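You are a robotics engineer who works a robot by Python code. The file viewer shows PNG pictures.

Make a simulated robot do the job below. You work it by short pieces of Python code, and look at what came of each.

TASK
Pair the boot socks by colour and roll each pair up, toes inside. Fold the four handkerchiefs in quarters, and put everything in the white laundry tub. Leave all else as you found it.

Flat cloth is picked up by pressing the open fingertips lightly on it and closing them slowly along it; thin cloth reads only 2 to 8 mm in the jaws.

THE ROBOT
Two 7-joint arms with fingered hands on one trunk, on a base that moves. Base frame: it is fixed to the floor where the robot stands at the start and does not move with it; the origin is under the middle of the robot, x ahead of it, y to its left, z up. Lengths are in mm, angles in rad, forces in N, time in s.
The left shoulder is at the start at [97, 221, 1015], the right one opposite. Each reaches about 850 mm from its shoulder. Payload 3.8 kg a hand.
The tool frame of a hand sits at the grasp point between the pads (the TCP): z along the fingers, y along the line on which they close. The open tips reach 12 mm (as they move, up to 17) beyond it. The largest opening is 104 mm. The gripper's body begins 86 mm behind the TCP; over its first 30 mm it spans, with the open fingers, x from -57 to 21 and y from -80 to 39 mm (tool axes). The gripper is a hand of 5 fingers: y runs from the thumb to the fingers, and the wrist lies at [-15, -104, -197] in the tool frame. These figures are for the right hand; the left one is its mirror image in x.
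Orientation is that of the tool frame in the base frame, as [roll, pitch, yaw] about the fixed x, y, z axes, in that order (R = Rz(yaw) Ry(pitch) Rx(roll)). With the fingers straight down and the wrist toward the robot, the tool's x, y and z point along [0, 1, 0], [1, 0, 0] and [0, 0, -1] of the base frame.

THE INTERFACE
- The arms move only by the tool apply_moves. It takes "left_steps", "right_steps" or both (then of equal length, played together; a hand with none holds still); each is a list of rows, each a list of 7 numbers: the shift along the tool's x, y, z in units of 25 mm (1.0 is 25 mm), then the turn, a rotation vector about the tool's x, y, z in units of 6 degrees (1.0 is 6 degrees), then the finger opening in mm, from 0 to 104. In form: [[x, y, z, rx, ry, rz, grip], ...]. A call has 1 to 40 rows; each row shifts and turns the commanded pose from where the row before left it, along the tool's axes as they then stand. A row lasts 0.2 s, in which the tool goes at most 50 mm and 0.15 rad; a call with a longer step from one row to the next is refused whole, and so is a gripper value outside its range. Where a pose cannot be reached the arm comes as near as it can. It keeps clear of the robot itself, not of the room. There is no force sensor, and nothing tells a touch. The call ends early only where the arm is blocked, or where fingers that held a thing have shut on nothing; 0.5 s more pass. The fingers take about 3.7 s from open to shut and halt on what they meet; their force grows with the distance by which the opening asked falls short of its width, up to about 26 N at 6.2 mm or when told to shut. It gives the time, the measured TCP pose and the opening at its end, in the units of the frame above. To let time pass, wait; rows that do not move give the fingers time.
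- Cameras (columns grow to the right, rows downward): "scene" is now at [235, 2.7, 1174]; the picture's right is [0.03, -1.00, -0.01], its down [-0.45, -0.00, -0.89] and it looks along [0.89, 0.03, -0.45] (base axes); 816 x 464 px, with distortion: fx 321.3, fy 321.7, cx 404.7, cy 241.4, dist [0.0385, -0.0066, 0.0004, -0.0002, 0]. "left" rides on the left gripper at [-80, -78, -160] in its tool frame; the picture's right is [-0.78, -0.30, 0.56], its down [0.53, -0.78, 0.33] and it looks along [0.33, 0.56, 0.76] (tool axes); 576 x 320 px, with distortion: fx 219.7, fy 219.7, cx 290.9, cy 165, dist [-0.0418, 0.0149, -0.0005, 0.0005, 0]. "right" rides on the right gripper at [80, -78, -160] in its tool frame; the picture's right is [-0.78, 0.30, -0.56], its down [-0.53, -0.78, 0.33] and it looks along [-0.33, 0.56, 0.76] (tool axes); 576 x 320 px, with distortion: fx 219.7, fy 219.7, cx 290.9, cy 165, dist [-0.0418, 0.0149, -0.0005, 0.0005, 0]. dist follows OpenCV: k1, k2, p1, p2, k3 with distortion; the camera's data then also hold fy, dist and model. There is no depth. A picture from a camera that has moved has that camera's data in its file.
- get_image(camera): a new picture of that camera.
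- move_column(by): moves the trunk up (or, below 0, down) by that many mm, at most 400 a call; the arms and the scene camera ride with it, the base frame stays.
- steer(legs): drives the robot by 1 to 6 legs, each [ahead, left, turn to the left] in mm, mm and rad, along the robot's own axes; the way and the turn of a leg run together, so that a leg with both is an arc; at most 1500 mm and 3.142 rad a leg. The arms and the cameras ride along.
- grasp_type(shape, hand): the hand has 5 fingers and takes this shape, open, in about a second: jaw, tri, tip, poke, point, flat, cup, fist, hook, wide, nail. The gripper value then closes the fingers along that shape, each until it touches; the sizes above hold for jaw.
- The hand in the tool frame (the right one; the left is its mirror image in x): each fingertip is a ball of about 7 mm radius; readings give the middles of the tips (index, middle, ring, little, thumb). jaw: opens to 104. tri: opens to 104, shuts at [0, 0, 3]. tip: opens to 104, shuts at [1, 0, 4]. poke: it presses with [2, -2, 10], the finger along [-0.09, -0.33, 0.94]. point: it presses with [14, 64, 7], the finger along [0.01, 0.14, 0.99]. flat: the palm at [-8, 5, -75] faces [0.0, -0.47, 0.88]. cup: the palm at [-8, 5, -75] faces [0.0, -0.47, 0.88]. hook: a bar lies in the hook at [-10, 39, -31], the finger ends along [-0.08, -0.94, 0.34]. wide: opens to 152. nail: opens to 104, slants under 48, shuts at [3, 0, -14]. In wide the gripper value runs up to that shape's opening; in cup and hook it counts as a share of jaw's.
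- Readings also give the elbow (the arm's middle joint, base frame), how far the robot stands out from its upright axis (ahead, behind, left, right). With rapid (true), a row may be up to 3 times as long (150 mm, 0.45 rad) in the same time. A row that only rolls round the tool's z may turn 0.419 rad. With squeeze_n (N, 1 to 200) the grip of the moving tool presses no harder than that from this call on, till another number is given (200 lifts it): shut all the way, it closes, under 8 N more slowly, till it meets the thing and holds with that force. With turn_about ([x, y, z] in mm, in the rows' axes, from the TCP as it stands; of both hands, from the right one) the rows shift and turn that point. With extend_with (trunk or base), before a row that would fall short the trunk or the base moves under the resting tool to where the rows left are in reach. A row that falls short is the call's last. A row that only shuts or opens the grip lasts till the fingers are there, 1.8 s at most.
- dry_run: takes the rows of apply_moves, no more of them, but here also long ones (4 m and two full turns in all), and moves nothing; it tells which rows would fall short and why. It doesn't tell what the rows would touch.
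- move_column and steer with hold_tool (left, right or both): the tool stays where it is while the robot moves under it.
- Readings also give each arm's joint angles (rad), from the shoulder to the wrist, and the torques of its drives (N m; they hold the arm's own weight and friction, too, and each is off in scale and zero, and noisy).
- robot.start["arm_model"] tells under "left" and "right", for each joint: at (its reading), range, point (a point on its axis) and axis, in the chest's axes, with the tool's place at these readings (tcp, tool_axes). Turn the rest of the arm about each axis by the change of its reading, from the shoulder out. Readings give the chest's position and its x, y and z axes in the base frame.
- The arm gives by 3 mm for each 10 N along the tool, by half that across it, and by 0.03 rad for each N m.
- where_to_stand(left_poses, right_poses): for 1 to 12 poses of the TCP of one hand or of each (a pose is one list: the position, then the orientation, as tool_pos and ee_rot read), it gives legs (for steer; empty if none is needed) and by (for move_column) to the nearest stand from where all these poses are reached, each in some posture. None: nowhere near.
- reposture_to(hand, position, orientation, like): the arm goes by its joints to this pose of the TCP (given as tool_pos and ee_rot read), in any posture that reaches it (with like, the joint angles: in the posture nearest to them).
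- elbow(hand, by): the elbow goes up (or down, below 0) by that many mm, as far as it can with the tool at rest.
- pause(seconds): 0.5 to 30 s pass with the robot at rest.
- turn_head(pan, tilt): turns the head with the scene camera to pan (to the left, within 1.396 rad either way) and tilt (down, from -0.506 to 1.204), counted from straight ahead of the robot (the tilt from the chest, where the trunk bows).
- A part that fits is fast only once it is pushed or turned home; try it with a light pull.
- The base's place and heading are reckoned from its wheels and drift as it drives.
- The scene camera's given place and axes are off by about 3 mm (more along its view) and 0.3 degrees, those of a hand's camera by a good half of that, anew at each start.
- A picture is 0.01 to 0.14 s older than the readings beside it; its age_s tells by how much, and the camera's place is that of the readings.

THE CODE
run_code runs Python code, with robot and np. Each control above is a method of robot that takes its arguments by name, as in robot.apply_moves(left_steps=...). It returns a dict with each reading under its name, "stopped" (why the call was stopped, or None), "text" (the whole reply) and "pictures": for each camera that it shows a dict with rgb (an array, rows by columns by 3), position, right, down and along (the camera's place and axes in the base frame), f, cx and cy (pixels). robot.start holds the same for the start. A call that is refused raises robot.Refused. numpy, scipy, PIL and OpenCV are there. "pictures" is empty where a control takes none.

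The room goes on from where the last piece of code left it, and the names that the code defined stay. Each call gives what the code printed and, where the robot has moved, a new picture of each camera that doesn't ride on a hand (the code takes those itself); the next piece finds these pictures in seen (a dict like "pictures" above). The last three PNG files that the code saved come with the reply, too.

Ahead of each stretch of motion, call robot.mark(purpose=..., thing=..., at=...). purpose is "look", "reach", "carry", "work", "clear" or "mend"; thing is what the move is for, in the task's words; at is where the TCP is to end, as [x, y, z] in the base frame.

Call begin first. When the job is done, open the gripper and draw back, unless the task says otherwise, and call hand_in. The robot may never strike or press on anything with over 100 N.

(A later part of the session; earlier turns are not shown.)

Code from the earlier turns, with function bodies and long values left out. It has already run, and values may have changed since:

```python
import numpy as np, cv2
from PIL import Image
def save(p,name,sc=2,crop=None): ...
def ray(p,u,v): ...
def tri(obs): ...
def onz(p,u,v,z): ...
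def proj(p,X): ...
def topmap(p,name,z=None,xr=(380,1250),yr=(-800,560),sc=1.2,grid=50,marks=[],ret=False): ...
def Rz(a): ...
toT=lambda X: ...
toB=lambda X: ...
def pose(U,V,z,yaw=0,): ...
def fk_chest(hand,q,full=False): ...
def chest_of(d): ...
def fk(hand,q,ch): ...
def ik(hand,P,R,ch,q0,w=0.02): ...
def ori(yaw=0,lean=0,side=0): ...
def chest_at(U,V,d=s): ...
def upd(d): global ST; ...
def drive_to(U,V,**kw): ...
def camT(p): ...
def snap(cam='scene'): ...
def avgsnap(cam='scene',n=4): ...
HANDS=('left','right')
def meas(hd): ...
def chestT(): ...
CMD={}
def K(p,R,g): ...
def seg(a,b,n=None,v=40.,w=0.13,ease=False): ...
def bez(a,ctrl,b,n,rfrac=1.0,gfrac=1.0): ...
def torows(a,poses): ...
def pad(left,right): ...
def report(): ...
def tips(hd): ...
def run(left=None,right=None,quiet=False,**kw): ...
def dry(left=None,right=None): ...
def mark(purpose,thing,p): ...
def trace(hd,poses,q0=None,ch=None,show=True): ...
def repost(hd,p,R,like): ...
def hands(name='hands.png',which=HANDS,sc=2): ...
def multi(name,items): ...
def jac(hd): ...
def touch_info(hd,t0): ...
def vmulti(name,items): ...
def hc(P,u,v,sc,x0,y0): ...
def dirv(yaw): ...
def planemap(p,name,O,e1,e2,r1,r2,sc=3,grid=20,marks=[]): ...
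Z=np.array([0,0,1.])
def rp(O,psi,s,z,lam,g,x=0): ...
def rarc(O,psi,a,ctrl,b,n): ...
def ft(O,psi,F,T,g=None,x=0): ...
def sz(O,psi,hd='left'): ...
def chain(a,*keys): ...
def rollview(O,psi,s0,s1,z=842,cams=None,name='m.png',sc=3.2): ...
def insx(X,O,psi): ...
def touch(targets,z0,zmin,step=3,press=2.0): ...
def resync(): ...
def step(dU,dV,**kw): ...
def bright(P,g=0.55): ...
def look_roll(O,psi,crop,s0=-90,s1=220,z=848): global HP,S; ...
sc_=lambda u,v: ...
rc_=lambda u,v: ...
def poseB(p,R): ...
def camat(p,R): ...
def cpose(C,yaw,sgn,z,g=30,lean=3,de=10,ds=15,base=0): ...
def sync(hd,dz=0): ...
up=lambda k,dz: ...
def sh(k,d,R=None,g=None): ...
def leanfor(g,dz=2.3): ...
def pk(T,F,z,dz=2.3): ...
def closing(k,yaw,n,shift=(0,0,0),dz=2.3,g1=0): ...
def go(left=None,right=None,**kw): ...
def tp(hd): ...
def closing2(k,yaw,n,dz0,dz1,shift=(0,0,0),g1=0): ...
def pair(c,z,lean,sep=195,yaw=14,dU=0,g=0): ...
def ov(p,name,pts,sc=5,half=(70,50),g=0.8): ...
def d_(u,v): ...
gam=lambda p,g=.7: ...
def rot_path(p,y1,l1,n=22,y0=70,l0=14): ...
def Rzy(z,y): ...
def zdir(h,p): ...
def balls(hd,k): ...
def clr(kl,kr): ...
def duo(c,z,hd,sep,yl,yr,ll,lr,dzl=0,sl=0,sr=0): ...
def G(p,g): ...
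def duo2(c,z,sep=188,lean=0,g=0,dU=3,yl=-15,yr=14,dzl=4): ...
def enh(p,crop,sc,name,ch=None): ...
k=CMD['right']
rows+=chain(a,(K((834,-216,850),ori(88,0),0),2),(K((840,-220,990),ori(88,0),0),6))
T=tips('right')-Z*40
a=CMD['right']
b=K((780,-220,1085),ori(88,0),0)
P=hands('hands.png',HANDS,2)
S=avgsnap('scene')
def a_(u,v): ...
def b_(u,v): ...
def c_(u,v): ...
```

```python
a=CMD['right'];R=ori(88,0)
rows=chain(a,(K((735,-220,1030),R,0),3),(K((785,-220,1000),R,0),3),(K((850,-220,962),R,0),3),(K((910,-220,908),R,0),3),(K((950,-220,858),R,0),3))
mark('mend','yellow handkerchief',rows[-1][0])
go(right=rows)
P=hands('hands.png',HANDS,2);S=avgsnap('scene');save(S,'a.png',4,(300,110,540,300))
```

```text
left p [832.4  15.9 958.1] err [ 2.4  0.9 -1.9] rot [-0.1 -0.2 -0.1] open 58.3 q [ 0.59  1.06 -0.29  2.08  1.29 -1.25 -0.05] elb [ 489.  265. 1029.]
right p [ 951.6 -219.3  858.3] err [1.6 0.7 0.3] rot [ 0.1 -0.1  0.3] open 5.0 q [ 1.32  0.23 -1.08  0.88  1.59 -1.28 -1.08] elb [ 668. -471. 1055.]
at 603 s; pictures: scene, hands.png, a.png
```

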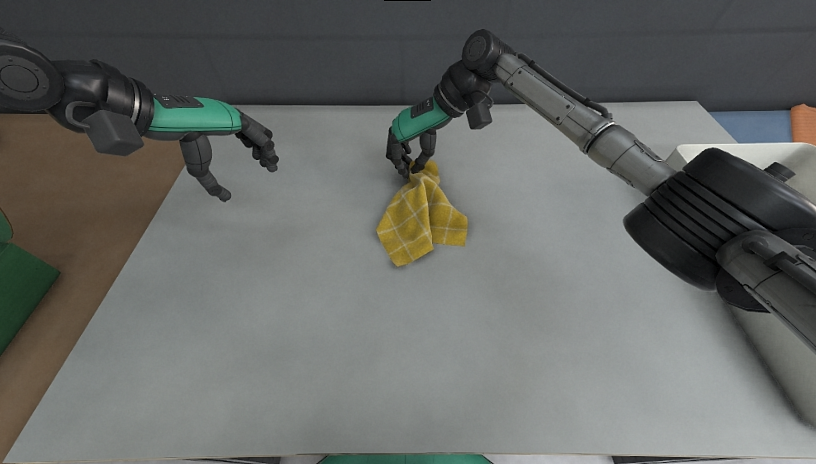

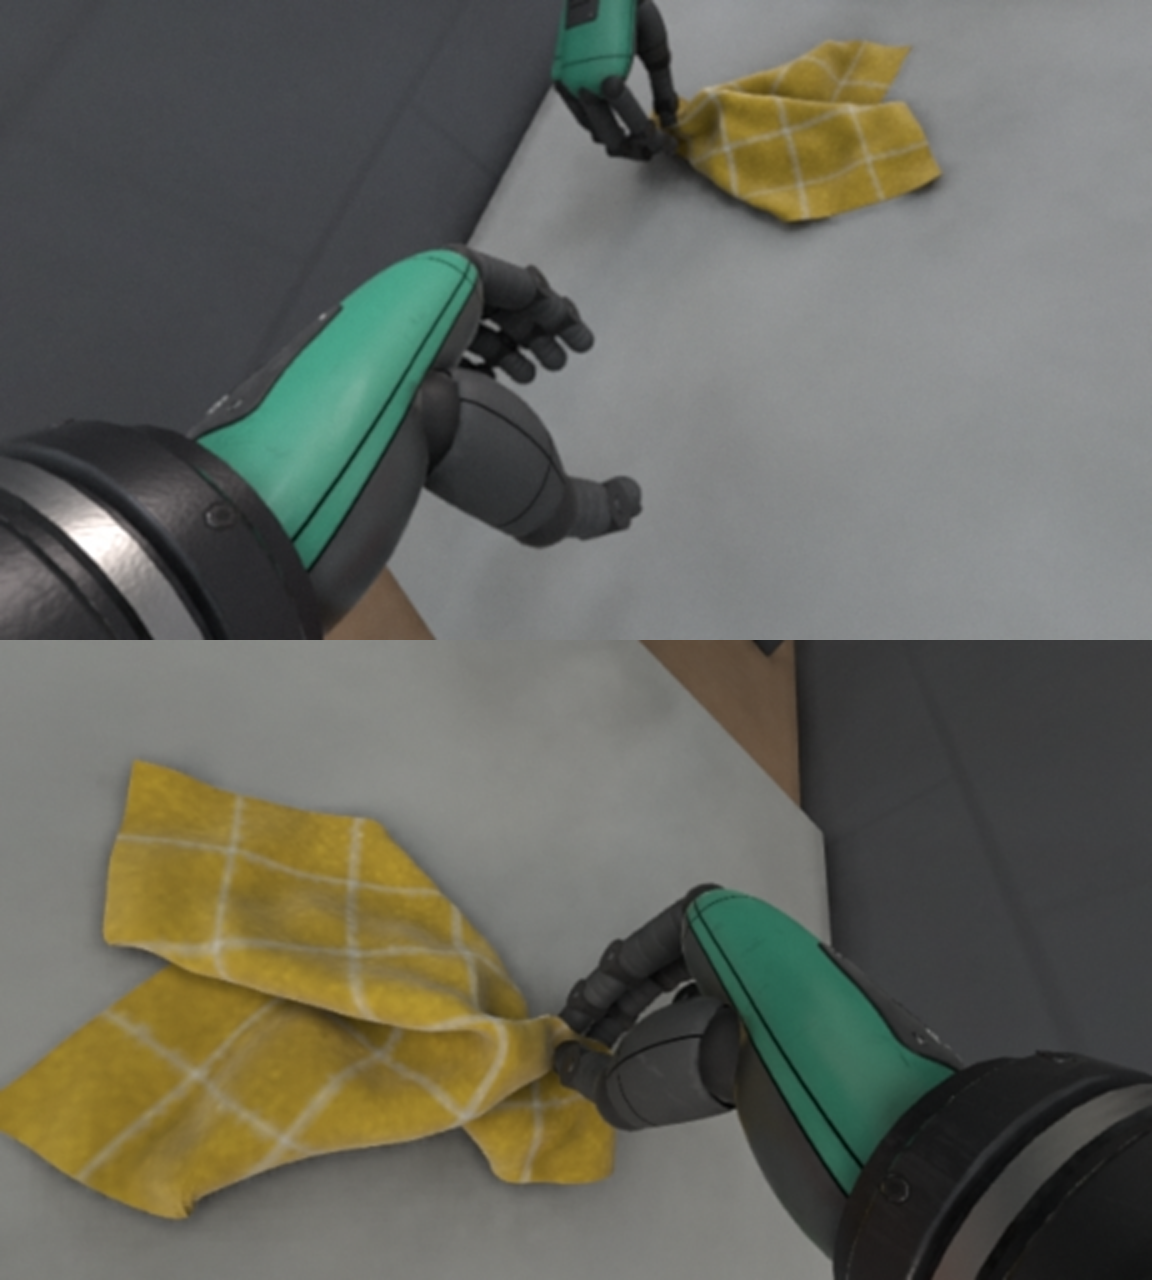

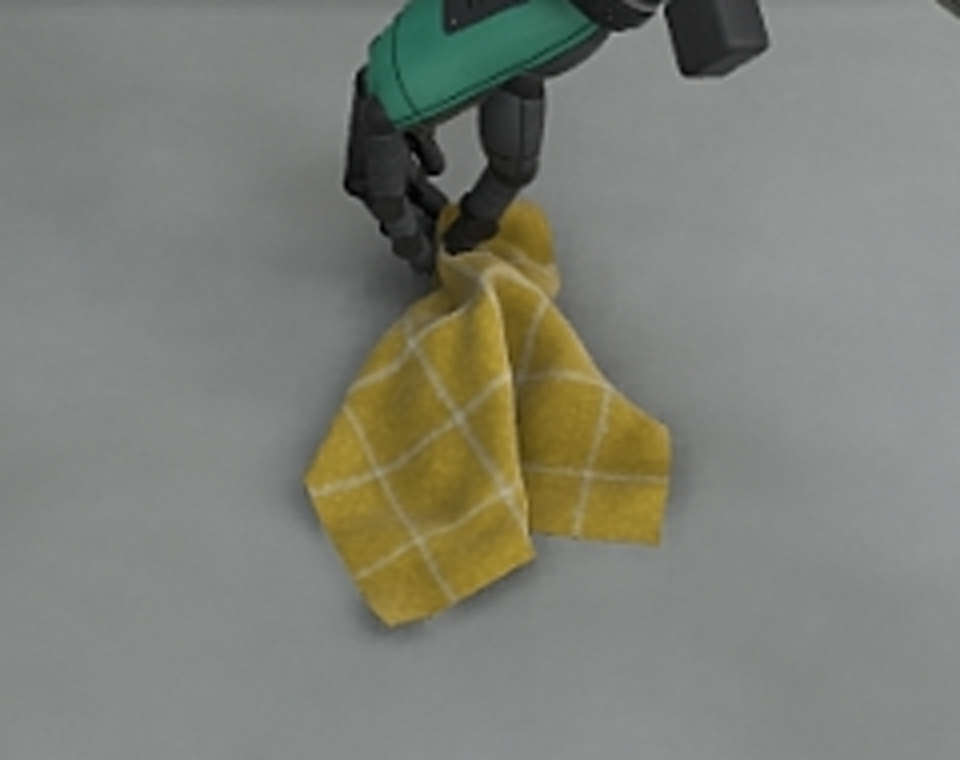

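```python
Lc=onz(S,398,267,828);Rc=onz(S,465,246.5,828);print(Lc,Rc)
a=CMD['right'];l0=CMD['left']
Rr=chain(a,(K(a[0]-Z*6,a[1],26),5),(K(a[0]+Z*45,a[1],32),3))
Re=K((830,-305,905),ori(42,0),46);Le=K((792,-180,905),ori(-28,0),46)
Rr+=bez(Rr[-1],[(900,-290,930)],Re,9)
Lr=[l0]*6+bez(l0,[(800,-100,950)],Le,11)
print([round(clr(p,q)[0]) for p,q in zip(Lr,Rr)])
mark('mend','yellow handkerchief',Re[0])
go(left=Lr,right=Rr)
P=hands('hands.png',HANDS,2);S=avgsnap('scene')
topmap(P['left'],'a.png',829,(730,960),(-380,-110),3.6,20)
topmap(P['right'],'b.png',829,(730,960),(-380,-110),3.6,20)
```

```text
[ 763.17445936 -197.83688623  828.        ] [ 803.63030668 -312.33980541  828.        ]
[195, 196, 196, 197, 197, 191, 172, 154, 148, 140, 132, 123, 113, 102, 83, 55, 26]
left p [ 794.3 -179.2  903.3] err [ 2.3  0.8 -1.7] rot [-0.3 -0.3  0. ] open 46.1 q [ 0.8   0.55 -0.82  2.18  0.58 -1.54  0.6 ] elb [573. 148. 959.]
right p [ 831.5 -304.6  904.3] err [ 1.5  0.4 -0.7] rot [-0.  -0.1 -0.1] open 46.1 q [ 1.12  0.92 -1.06  2.05  1.09 -1.13  0.3 ] elb [ 565. -645. 1053.]
at 607 s; pictures: scene, hands.png, a.png, b.png
```

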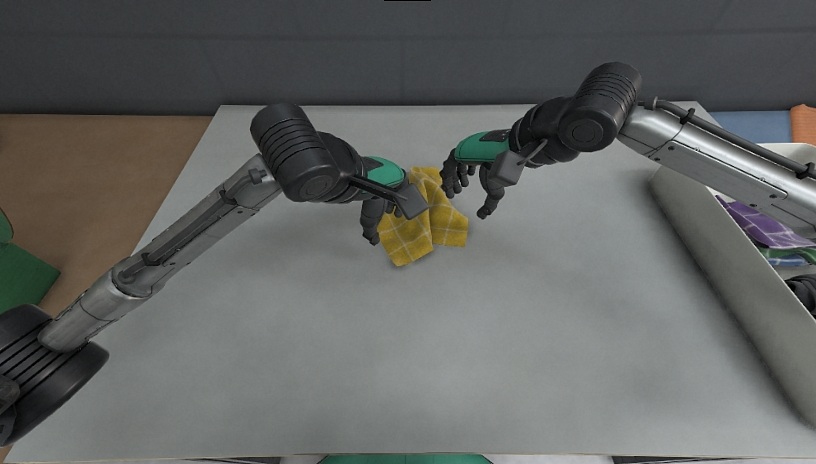

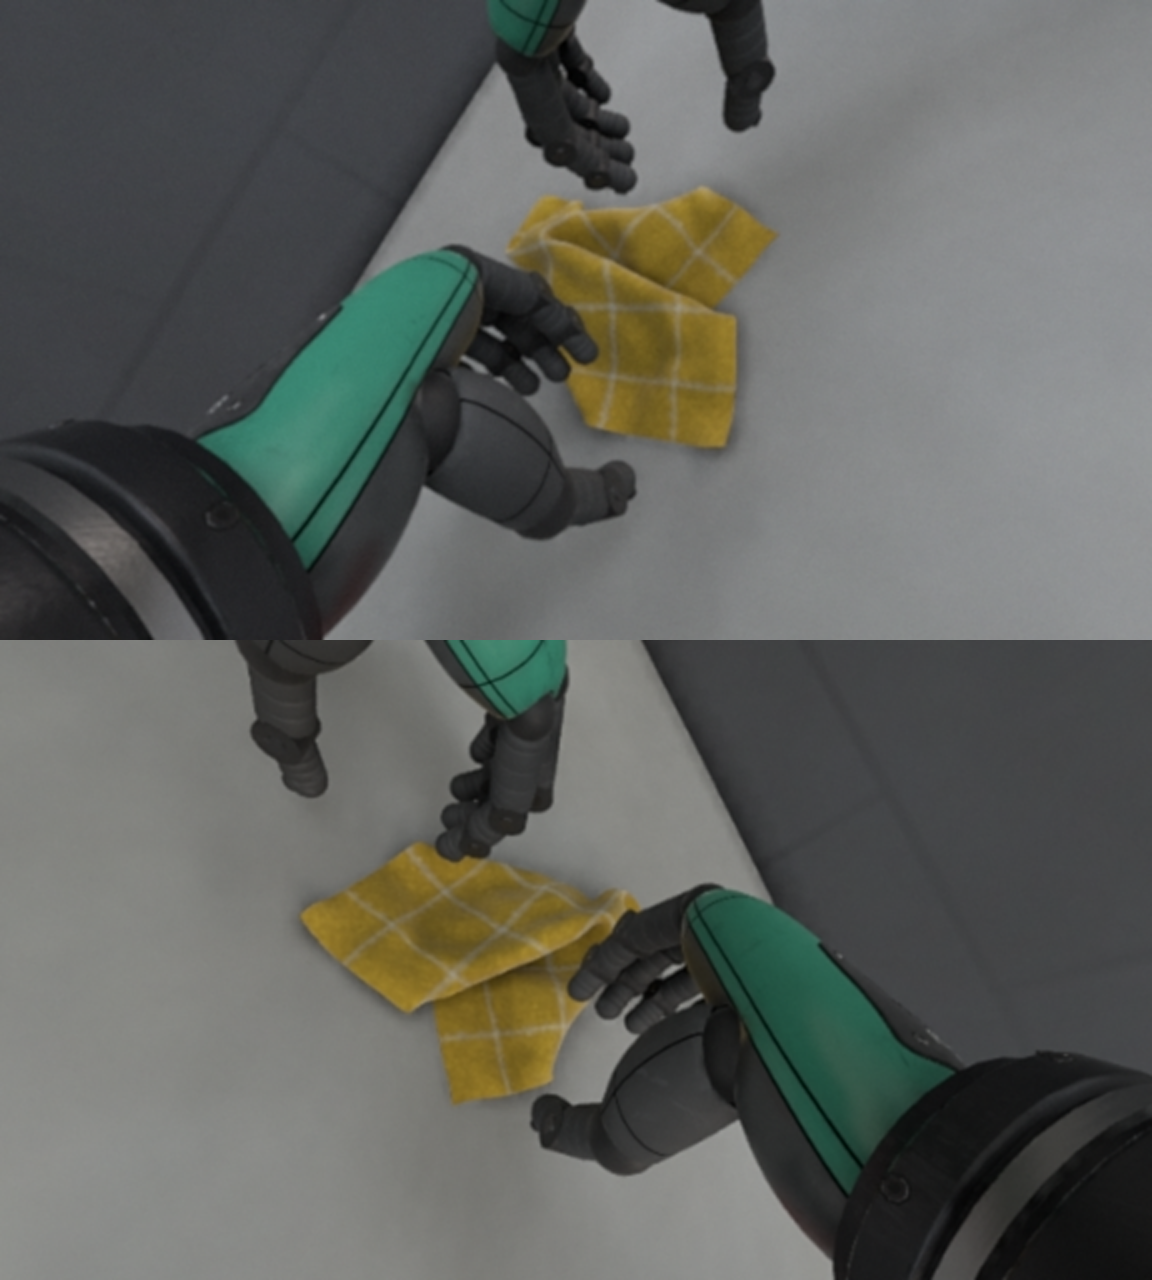

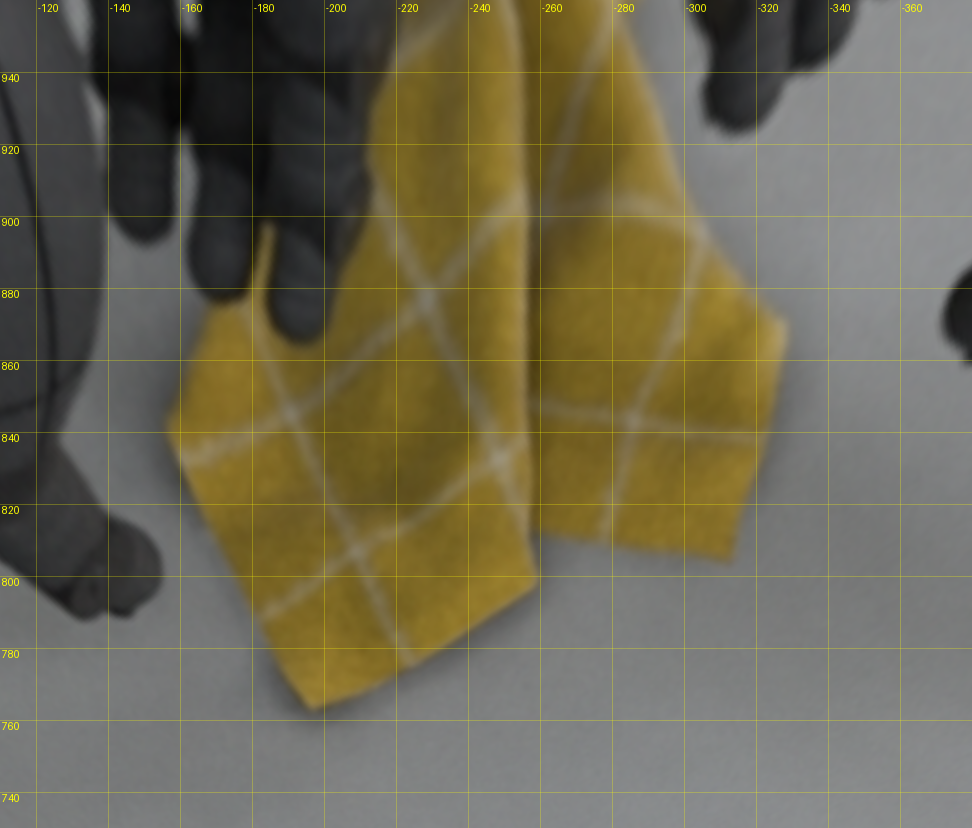

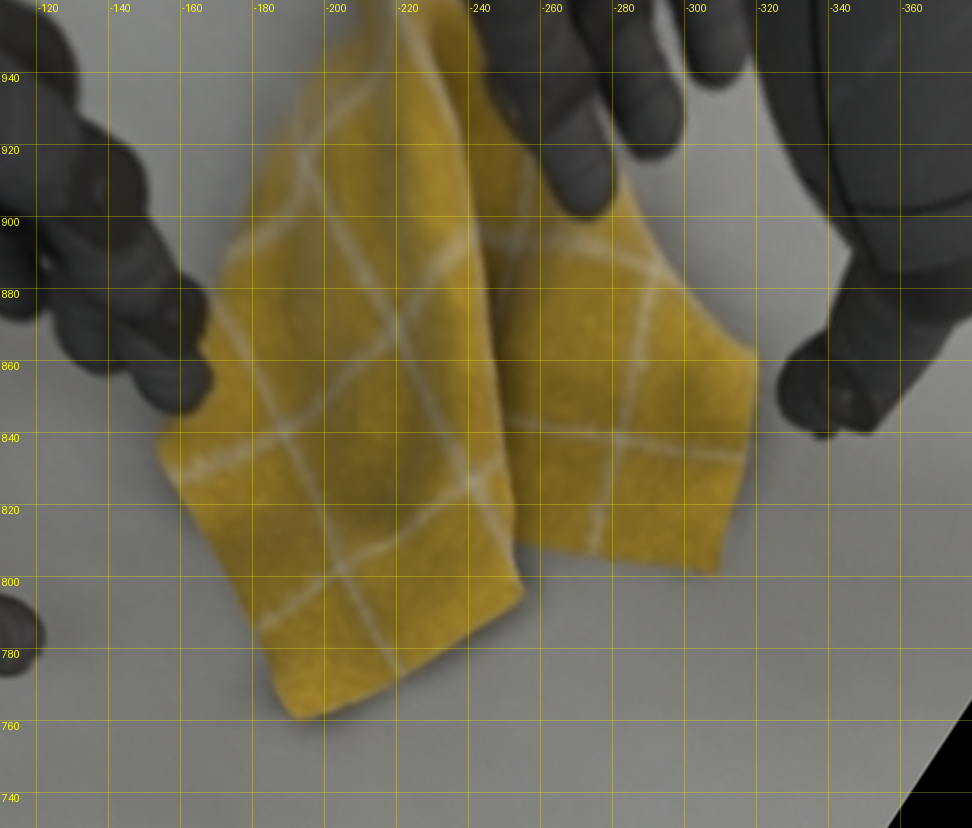

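```python
r0=CMD['right']
gr,yr=pk((810,-302.5),(855.5,-265),833.2,-.3);print(gr[0],yr,gr[2],clr(CMD['left'],gr))
Rr=bez(r0,[(832,-286,885)],up(gr,13),3,rfrac=.8)+seg(up(gr,13),gr,2)+closing2(gr,yr,6,-.3,0.2,g1=18)
mark('mend','yellow handkerchief',gr[0])
go(right=Rr)
P=hands('hands.png',HANDS,2);print(tp('right'))
```

```text
[ 832.75 -283.75  833.2 ] 39.49452214202166 43.96185207403173 (np.float64(34.52311617763486), 0, 0)
left p [ 793.8 -179.3  903.5] err [ 1.8  0.7 -1.5] rot [-0.3 -0.3  0. ] open 46.1 q [ 0.79  0.56 -0.82  2.18  0.58 -1.53  0.6 ] elb [572. 149. 959.]
right p [ 835.2 -281.5  836.2] err [2.4 2.2 3. ] rot [ 0.4 -0.6  0.2] open 20.9 q [ 1.02  0.84 -1.15  1.97  0.88 -1.    0.39] elb [ 567. -627. 1025.]
[[842.1, -267.0, 833.8], [856.0, -279.5, 834.6], [827.4, -286.6, 835.2]]
at 610 s; pictures: scene, hands.png
```

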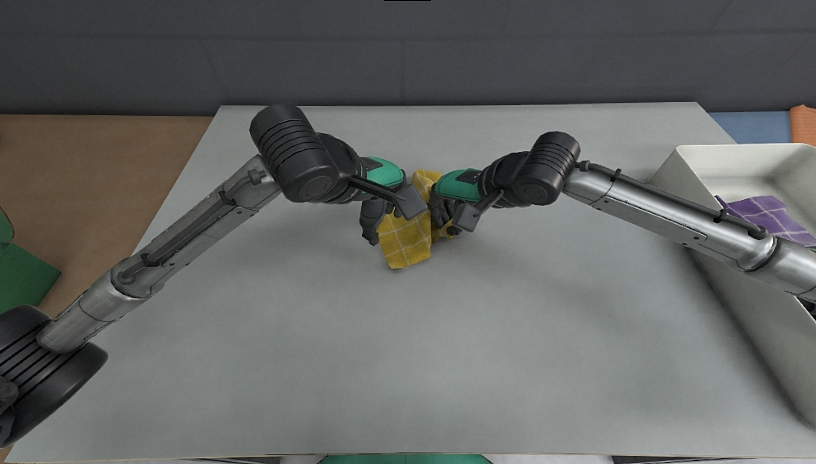

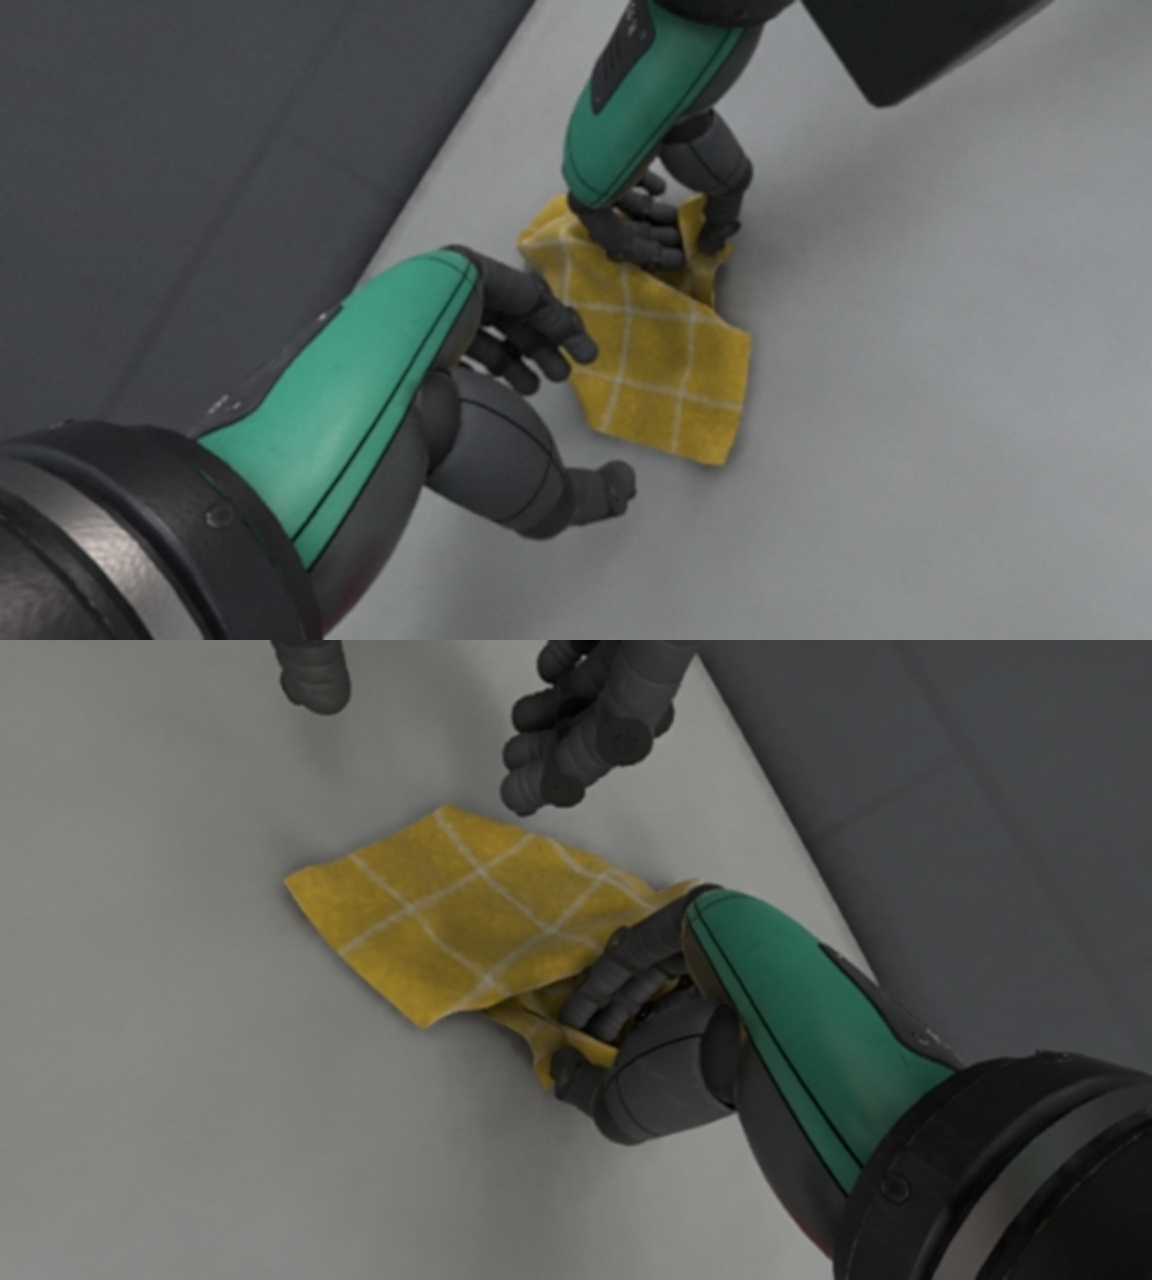

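```python
import inspect
print(CMD)
print(yr)
report()
```

```text
{'left': (array([ 792., -180.,  905.]), array([[ 4.69471563e-01,  8.82947593e-01,  1.59534551e-17],
       [ 8.82947593e-01, -4.69471563e-01, -1.32819902e-17],
       [ 3.44097037e-19,  4.72975787e-18, -1.00000000e+00]]), 46.0), 'right': (array([ 832.75, -283.75,  833.2 ]), array([[-0.63600444,  0.77167122,  0.00467688],
       [ 0.77168539,  0.63599276,  0.00385457],
       [ 0.        ,  0.00606061, -0.99998163]]), 18.0)}
39.49452214202166
left p [ 793.8 -179.3  903.5] err [ 1.8  0.7 -1.5] rot [-0.3 -0.3  0. ] open 46.1 q [ 0.79  0.56 -0.82  2.18  0.58 -1.53  0.6 ] elb [572. 149. 959.]
right p [ 835.2 -281.5  836.2] err [2.4 2.2 3. ] rot [ 0.4 -0.6  0.2] open 20.9 q [ 1.02  0.84 -1.15  1.97  0.88 -1.    0.39] elb [ 567. -627. 1025.]
at 610 s; pictures: none, as the robot has not moved
```

```python
mark('reach','yellow handkerchief',CMD['right'][0])
r=closing2(CMD['right'],yr,5,.2,.5,g1=0)
r+= [r[-1]]*2
run(right=r)
P=hands('h.png',('right',),2)
```

```text
left p [ 793.7 -179.4  903.6] err [ 1.7  0.6 -1.4] rot [-0.3 -0.3  0. ] open 46.1 q [ 0.79  0.56 -0.82  2.18  0.58 -1.53  0.6 ] elb [572. 149. 959.]
right p [ 834.9 -282.3  836.4] err [2.2 1.4 3.2] rot [ 0.1 -0.7  0.3] open 10.4 q [ 1.01  0.85 -1.15  1.98  0.87 -0.99  0.39] elb [ 564. -630. 1025.]
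at 612 s; pictures: scene, h.png
```

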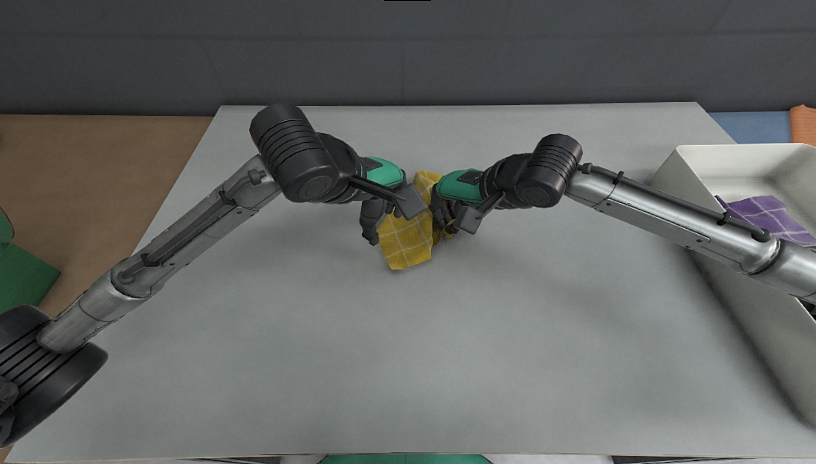

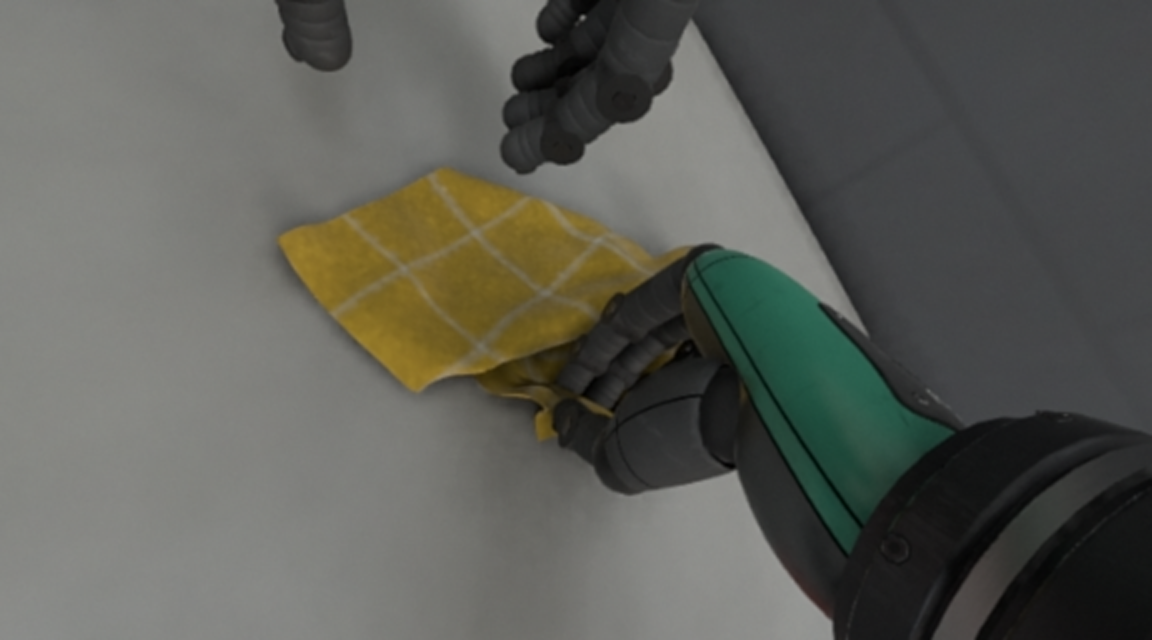

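```python
a=CMD['right']
k1=K(a[0]+np.array([0,-8,14]),a[1],0)
k2=K((826,-345,858),ori(32,0),0)
mark('work','yellow handkerchief',k2[0])
go(right=chain(a,(k1,2),(k2,4)))
P=hands('h.png',HANDS,2)
```

```text
left p [ 794.1 -179.6  903.4] err [ 2.1  0.4 -1.6] rot [-0.3 -0.3  0. ] open 46.1 q [ 0.79  0.56 -0.82  2.18  0.58 -1.53  0.6 ] elb [572. 149. 959.]
right p [ 827.8 -344.4  857.4] err [ 1.8  0.6 -0.6] rot [-0.1 -0.1  0.1] open 6.8 q [ 1.    1.02 -1.08  2.08  0.92 -1.03  0.46] elb [ 534. -663. 1049.]
at 613 s; pictures: scene, h.png
```

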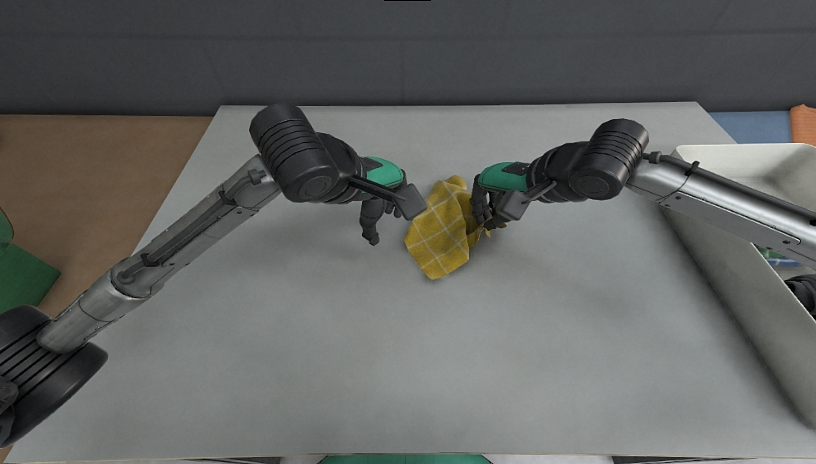

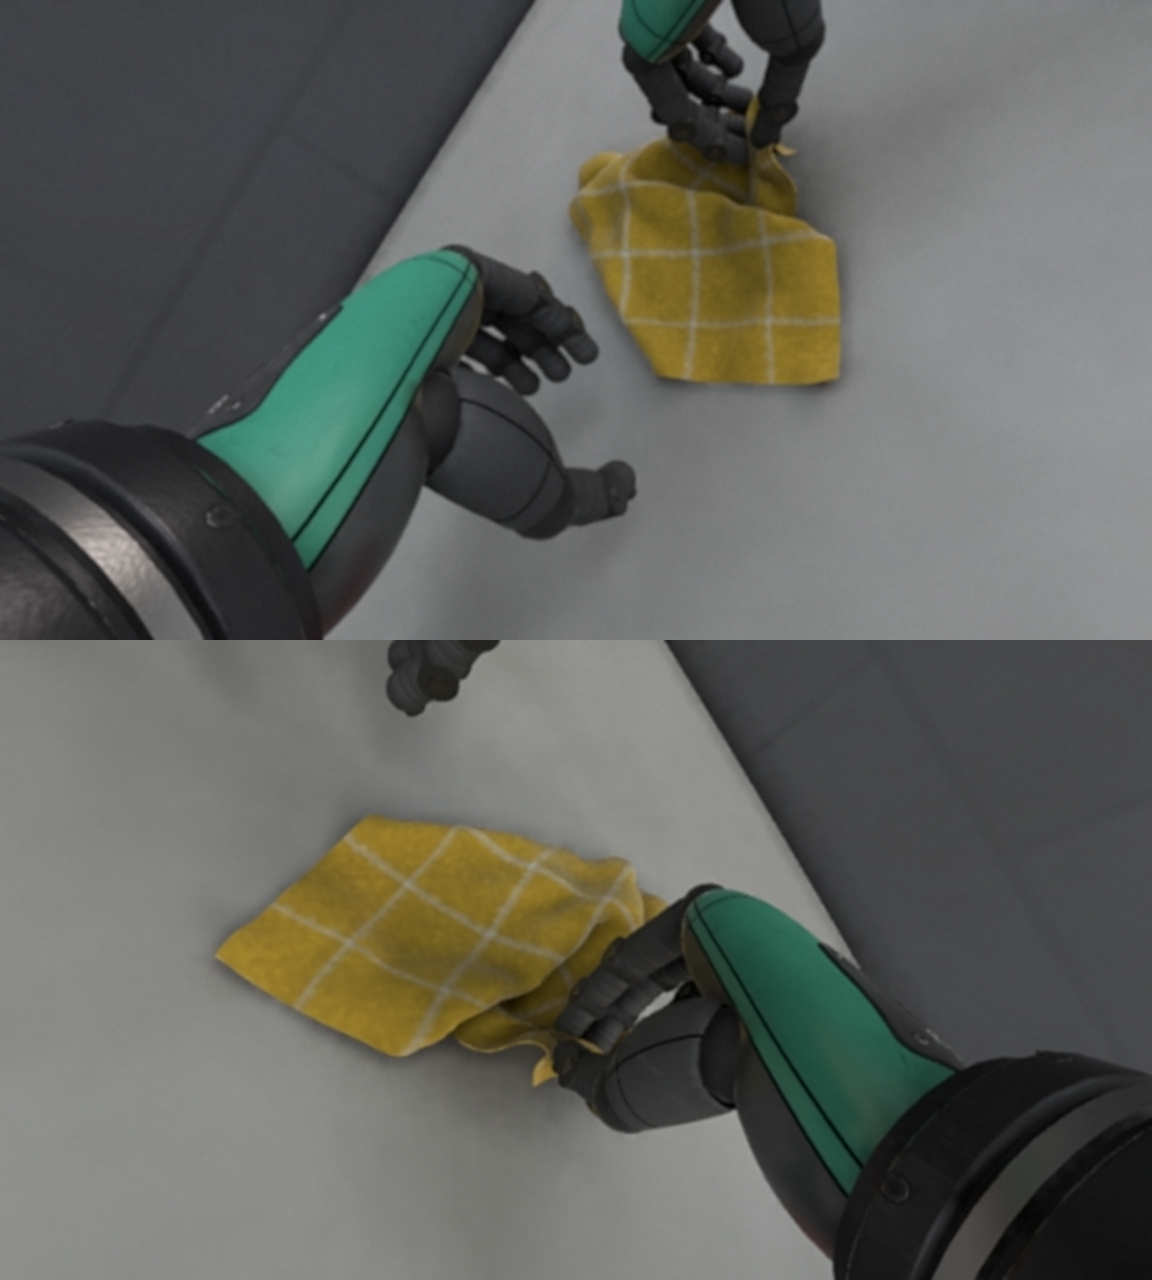

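```python
topmap(P['left'],'tl.png',z=829,xr=(700,980),yr=(-400,-150),sc=3.5,grid=20)
topmap(P['right'],'tr.png',z=829,xr=(700,980),yr=(-400,-150),sc=3.5,grid=20)
Image.fromarray(np.hstack([np.array(Image.open('tl.png')),np.array(Image.open('tr.png'))])).save('t.png')
import os;os.remove('tl.png');os.remove('tr.png')
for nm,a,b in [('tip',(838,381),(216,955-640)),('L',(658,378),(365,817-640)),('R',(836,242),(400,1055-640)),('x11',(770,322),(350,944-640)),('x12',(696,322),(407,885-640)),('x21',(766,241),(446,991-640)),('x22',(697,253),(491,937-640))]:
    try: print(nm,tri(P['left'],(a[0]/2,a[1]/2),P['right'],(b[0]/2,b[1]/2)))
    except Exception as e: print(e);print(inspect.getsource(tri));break
```

```text
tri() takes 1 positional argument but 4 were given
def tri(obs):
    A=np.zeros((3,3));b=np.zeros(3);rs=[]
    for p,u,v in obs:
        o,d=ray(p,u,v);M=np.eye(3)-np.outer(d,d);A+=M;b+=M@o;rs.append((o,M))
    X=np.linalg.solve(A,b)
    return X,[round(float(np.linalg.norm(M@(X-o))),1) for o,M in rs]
at 613 s; pictures: t.png
```

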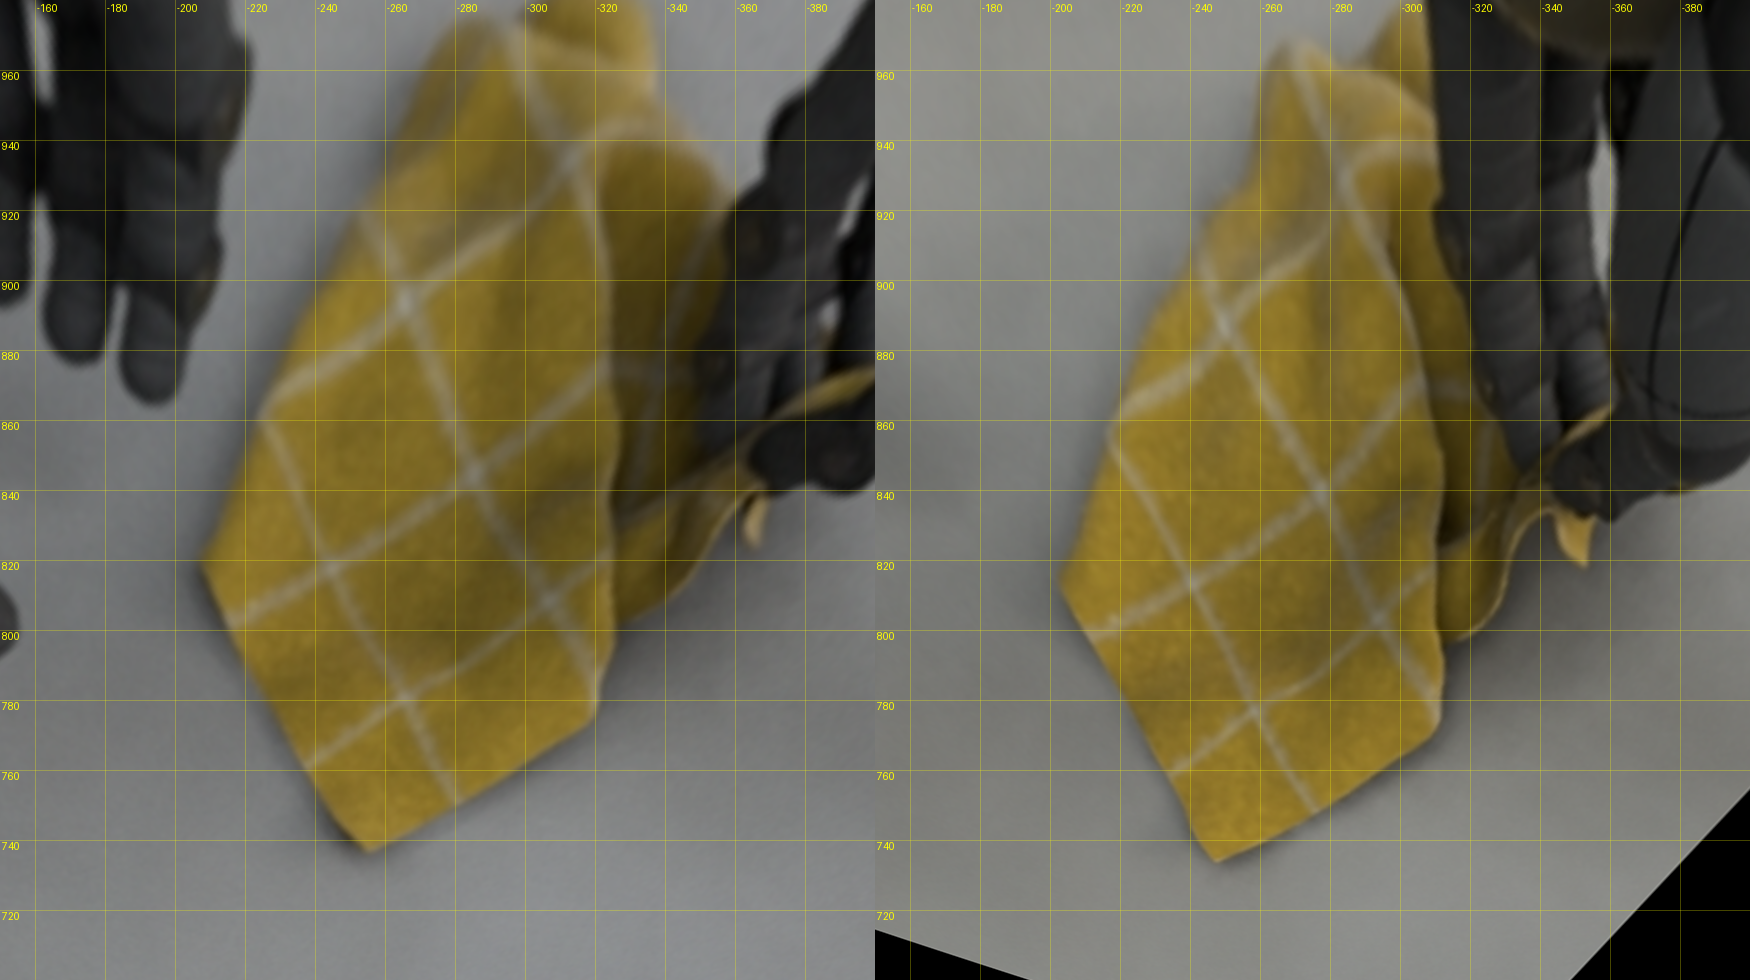

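```python
for nm,a,b in [('tip',(838,381),(216,955-640)),('L',(658,378),(365,817-640)),('R',(836,242),(400,1055-640)),('x11',(770,322),(350,944-640)),('x12',(696,322),(407,885-640)),('x21',(766,241),(446,991-640)),('x22',(697,253),(491,937-640))]:
    X,e=tri([(P['left'],a[0]/2,a[1]/2),(P['right'],b[0]/2,b[1]/2)]);print(nm,X.round(1),e)
tip=np.array([736.5,-254.5])
for yaw in (-15,-22,-30):
    T=tip+15*dirv(-15)[:2];F=T+60*dirv(yaw)[:2]
    kl,yl=pk(T,F,838.5,.5)
    for ry,rs in [(32,0),(45,0),(60,0),(75,0),(32,15),(32,-15),(45,20),(45,-20),(60,20),(60,-20)]:
        kr=K(CMD['right'][0],ori(ry,0,rs),0)
        print(yaw,ry,rs,np.round(clr(kl,kr),0),np.round(clr(kl,sh(kr,(15,-25,10))),0))
```

```text
tip [ 733.2 -251.6  839.9] [0.1, 0.1]
L [ 810.5 -206.7  835.8] [2.3, 2.3]
R [ 767.6 -311.3  845.6] [0.6, 0.6]
x11 [ 774.3 -262.8  839.8] [0.5, 0.5]
x12 [ 809.5 -245.   838.8] [1.3, 1.3]
x21 [ 794.5 -297.5  852.3] [0.8, 0.8]
x22 [ 833.8 -281.6  839.9] [1.3, 1.3]
-15 32 0 [-23.   0.   0.] [-2.  0.  0.]
-15 45 0 [-21.   0.   0.] [8. 0. 0.]
-15 60 0 [0. 0. 0.] [31.  0.  0.]
-15 75 0 [17.  5.  5.] [47.  5.  5.]
-15 32 15 [13.  0.  0.] [41.  0.  0.]
-15 32 -15 [-38.   4.   0.] [-32.   0.   0.]
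-15 45 20 [42.  0.  0.] [71.  0.  0.]
-15 45 -20 [-40.   0.   0.] [-49.   0.   0.]
-15 60 20 [35.  5.  5.] [65.  5.  5.]
-15 60 -20 [-33.   0.   0.] [-14.   0.   0.]
-22 32 0 [-17.   0.   0.] [7. 0. 0.]
-22 45 0 [-11.   0.   0.] [18.  0.  0.]
-22 60 0 [11.  0.  0.] [42.  0.  0.]
-22 75 0 [12.  5.  5.] [42.  5.  5.]
-22 32 15 [22.  0.  0.] [51.  0.  0.]
-22 32 -15 [-31.   4.   0.] [-27.   0.   0.]
-22 45 20 [37.  5.  5.] [67.  5.  5.]
-22 45 -20 [-45.   0.   0.] [-38.   0.   0.]
-22 60 20 [30.  5.  5.] [60.  5.  5.]
-22 60 -20 [-27.   0.   0.] [-4.  0.  0.]
-30 32 0 [-9.  0.  0.] [18.  0.  0.]
-30 45 0 [1. 0. 0.] [31.  0.  0.]
-30 60 0 [13.  5.  5.] [43.  5.  5.]
-30 75 0 [6. 5. 5.] [37.  5.  5.]
-30 32 15 [34.  5.  5.] [63.  0.  0.]
-30 32 -15 [-30.   0.   0.] [-20.   0.   0.]
-30 45 20 [32.  5.  5.] [62.  5.  5.]
-30 45 -20 [-44.   0.   0.] [-25.   0.   0.]
-30 60 20 [25.  5.  5.] [55.  5.  5.]
-30 60 -20 [-17.   0.   0.] [8. 0. 0.]
at 613 s; pictures: none, as the robot has not moved
```

```python
T=tip+15*dirv(-15)[:2];F=T+60*dirv(-13)[:2]
kl,yl=pk(T,F,838.5,.5)
kr=K(CMD['right'][0],ori(44,0,16),0)
print(kl[0],yl,kl[2],clr(kl,kr))
Lp=chain(CMD['left'],(up(kl,22),5));Rp=chain(CMD['right'],(kr,3));Rp+=[Rp[-1]]*(len(Lp)-len(Rp))
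print([round(clr(a,b)[0]) for a,b in zip(Lp,Rp)])
mark('reach','yellow handkerchief',kl[0])
go(left=Lp,right=Rp)
P=hands('h.png',HANDS,2)
topmap(P['left'],'t.png',z=831,xr=(700,900),yr=(-380,-160),sc=4,grid=20,marks=[T,F])
```

```text
[ 780.21998934 -265.13081731  838.5       ] -12.999999999999975 45.00000000000001 (np.float64(24.947594059112063), 0, 0)
[50, 49, 51, 33, 19]
left p [ 782.1 -264.9  858.6] err [ 1.9  0.2 -1.9] rot [-0.1 -0.2 -0. ] open 46.1 q [ 0.78  0.26 -1.05  2.    0.19 -1.66  0.92] elb [584.  63. 931.]
right p [ 828.5 -344.1  857.4] err [ 2.5  0.9 -0.6] rot [-0.1 -0.1  0.1] open 6.5 q [ 1.01  1.02 -1.05  1.85  1.52 -0.94 -0.04] elb [ 537. -663. 1051.]
at 615 s; pictures: scene, h.png, t.png
```

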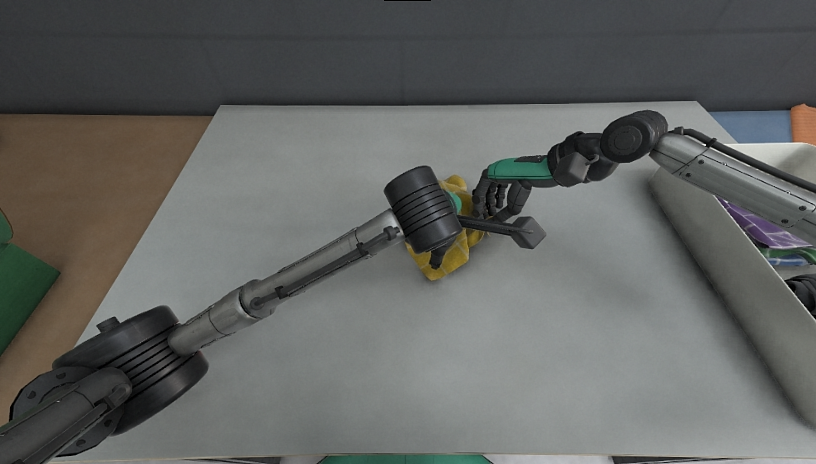

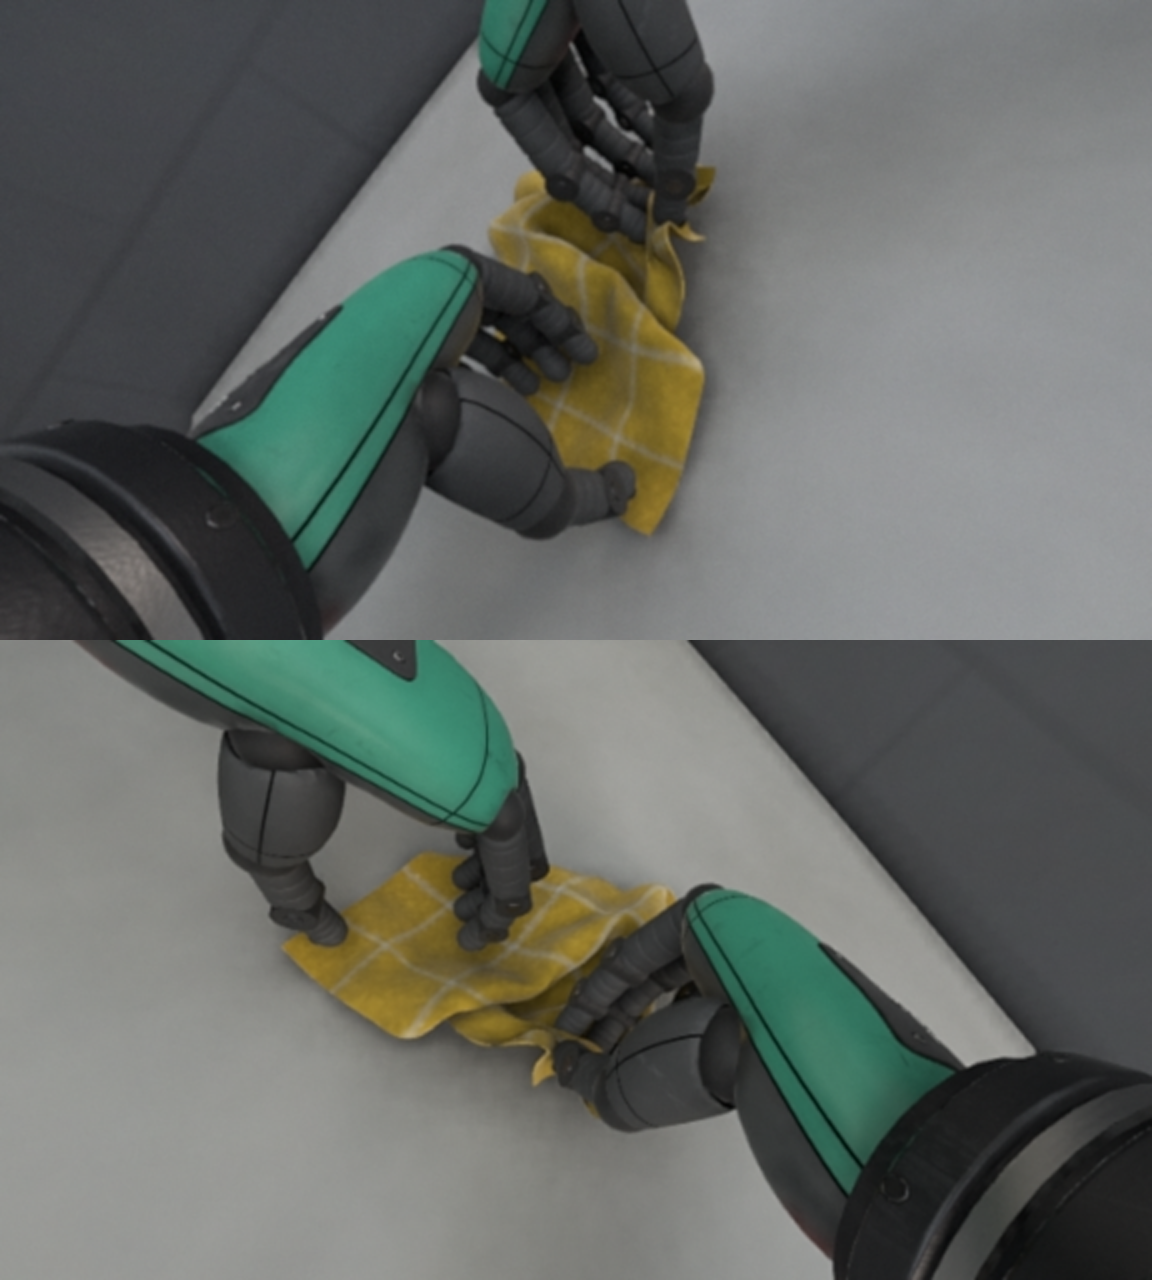

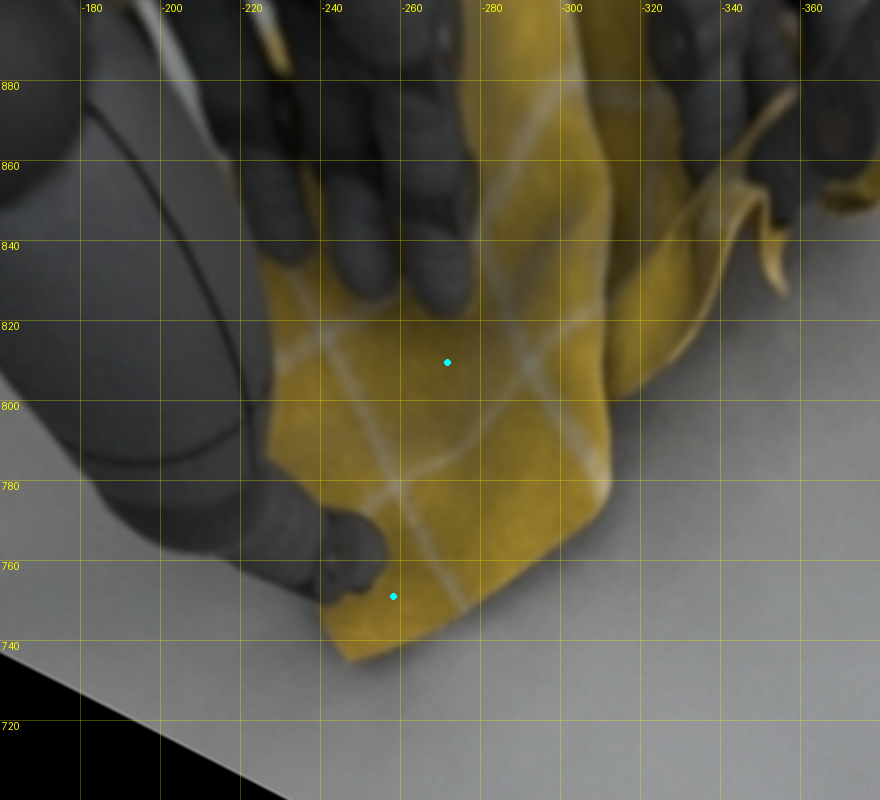

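```python
T=np.array([746.5,-254.5]);F=T+61*dirv(-12)[:2]
kl,yl=pk(T,F,838.5,.5)
print(clr(kl,CMD['right']))
mark('reach','yellow handkerchief',kl[0])
Lp=chain(CMD['left'],(up(kl,6),1),(kl,2))
Lp+=closing2(kl,yl,7,.5,.9,g1=18)
go(left=Lp)
P=hands('h.png',HANDS,2)
```

```text
(np.float64(28.46494762237066), 0, 0)
left p [ 779.  -260.9  841.4] err [ 2.7 -0.1  2.9] rot [-0.4 -0.6 -0.1] open 19.8 q [ 0.76  0.3  -1.09  2.02  0.15 -1.61  0.97] elb [576.  74. 926.]
right p [ 827.5 -345.   857.5] err [ 1.5 -0.  -0.5] rot [-0.2 -0.2 -0. ] open 6.5 q [ 1.01  1.02 -1.05  1.85  1.52 -0.95 -0.04] elb [ 537. -664. 1051.]
at 617 s; pictures: scene, h.png
```

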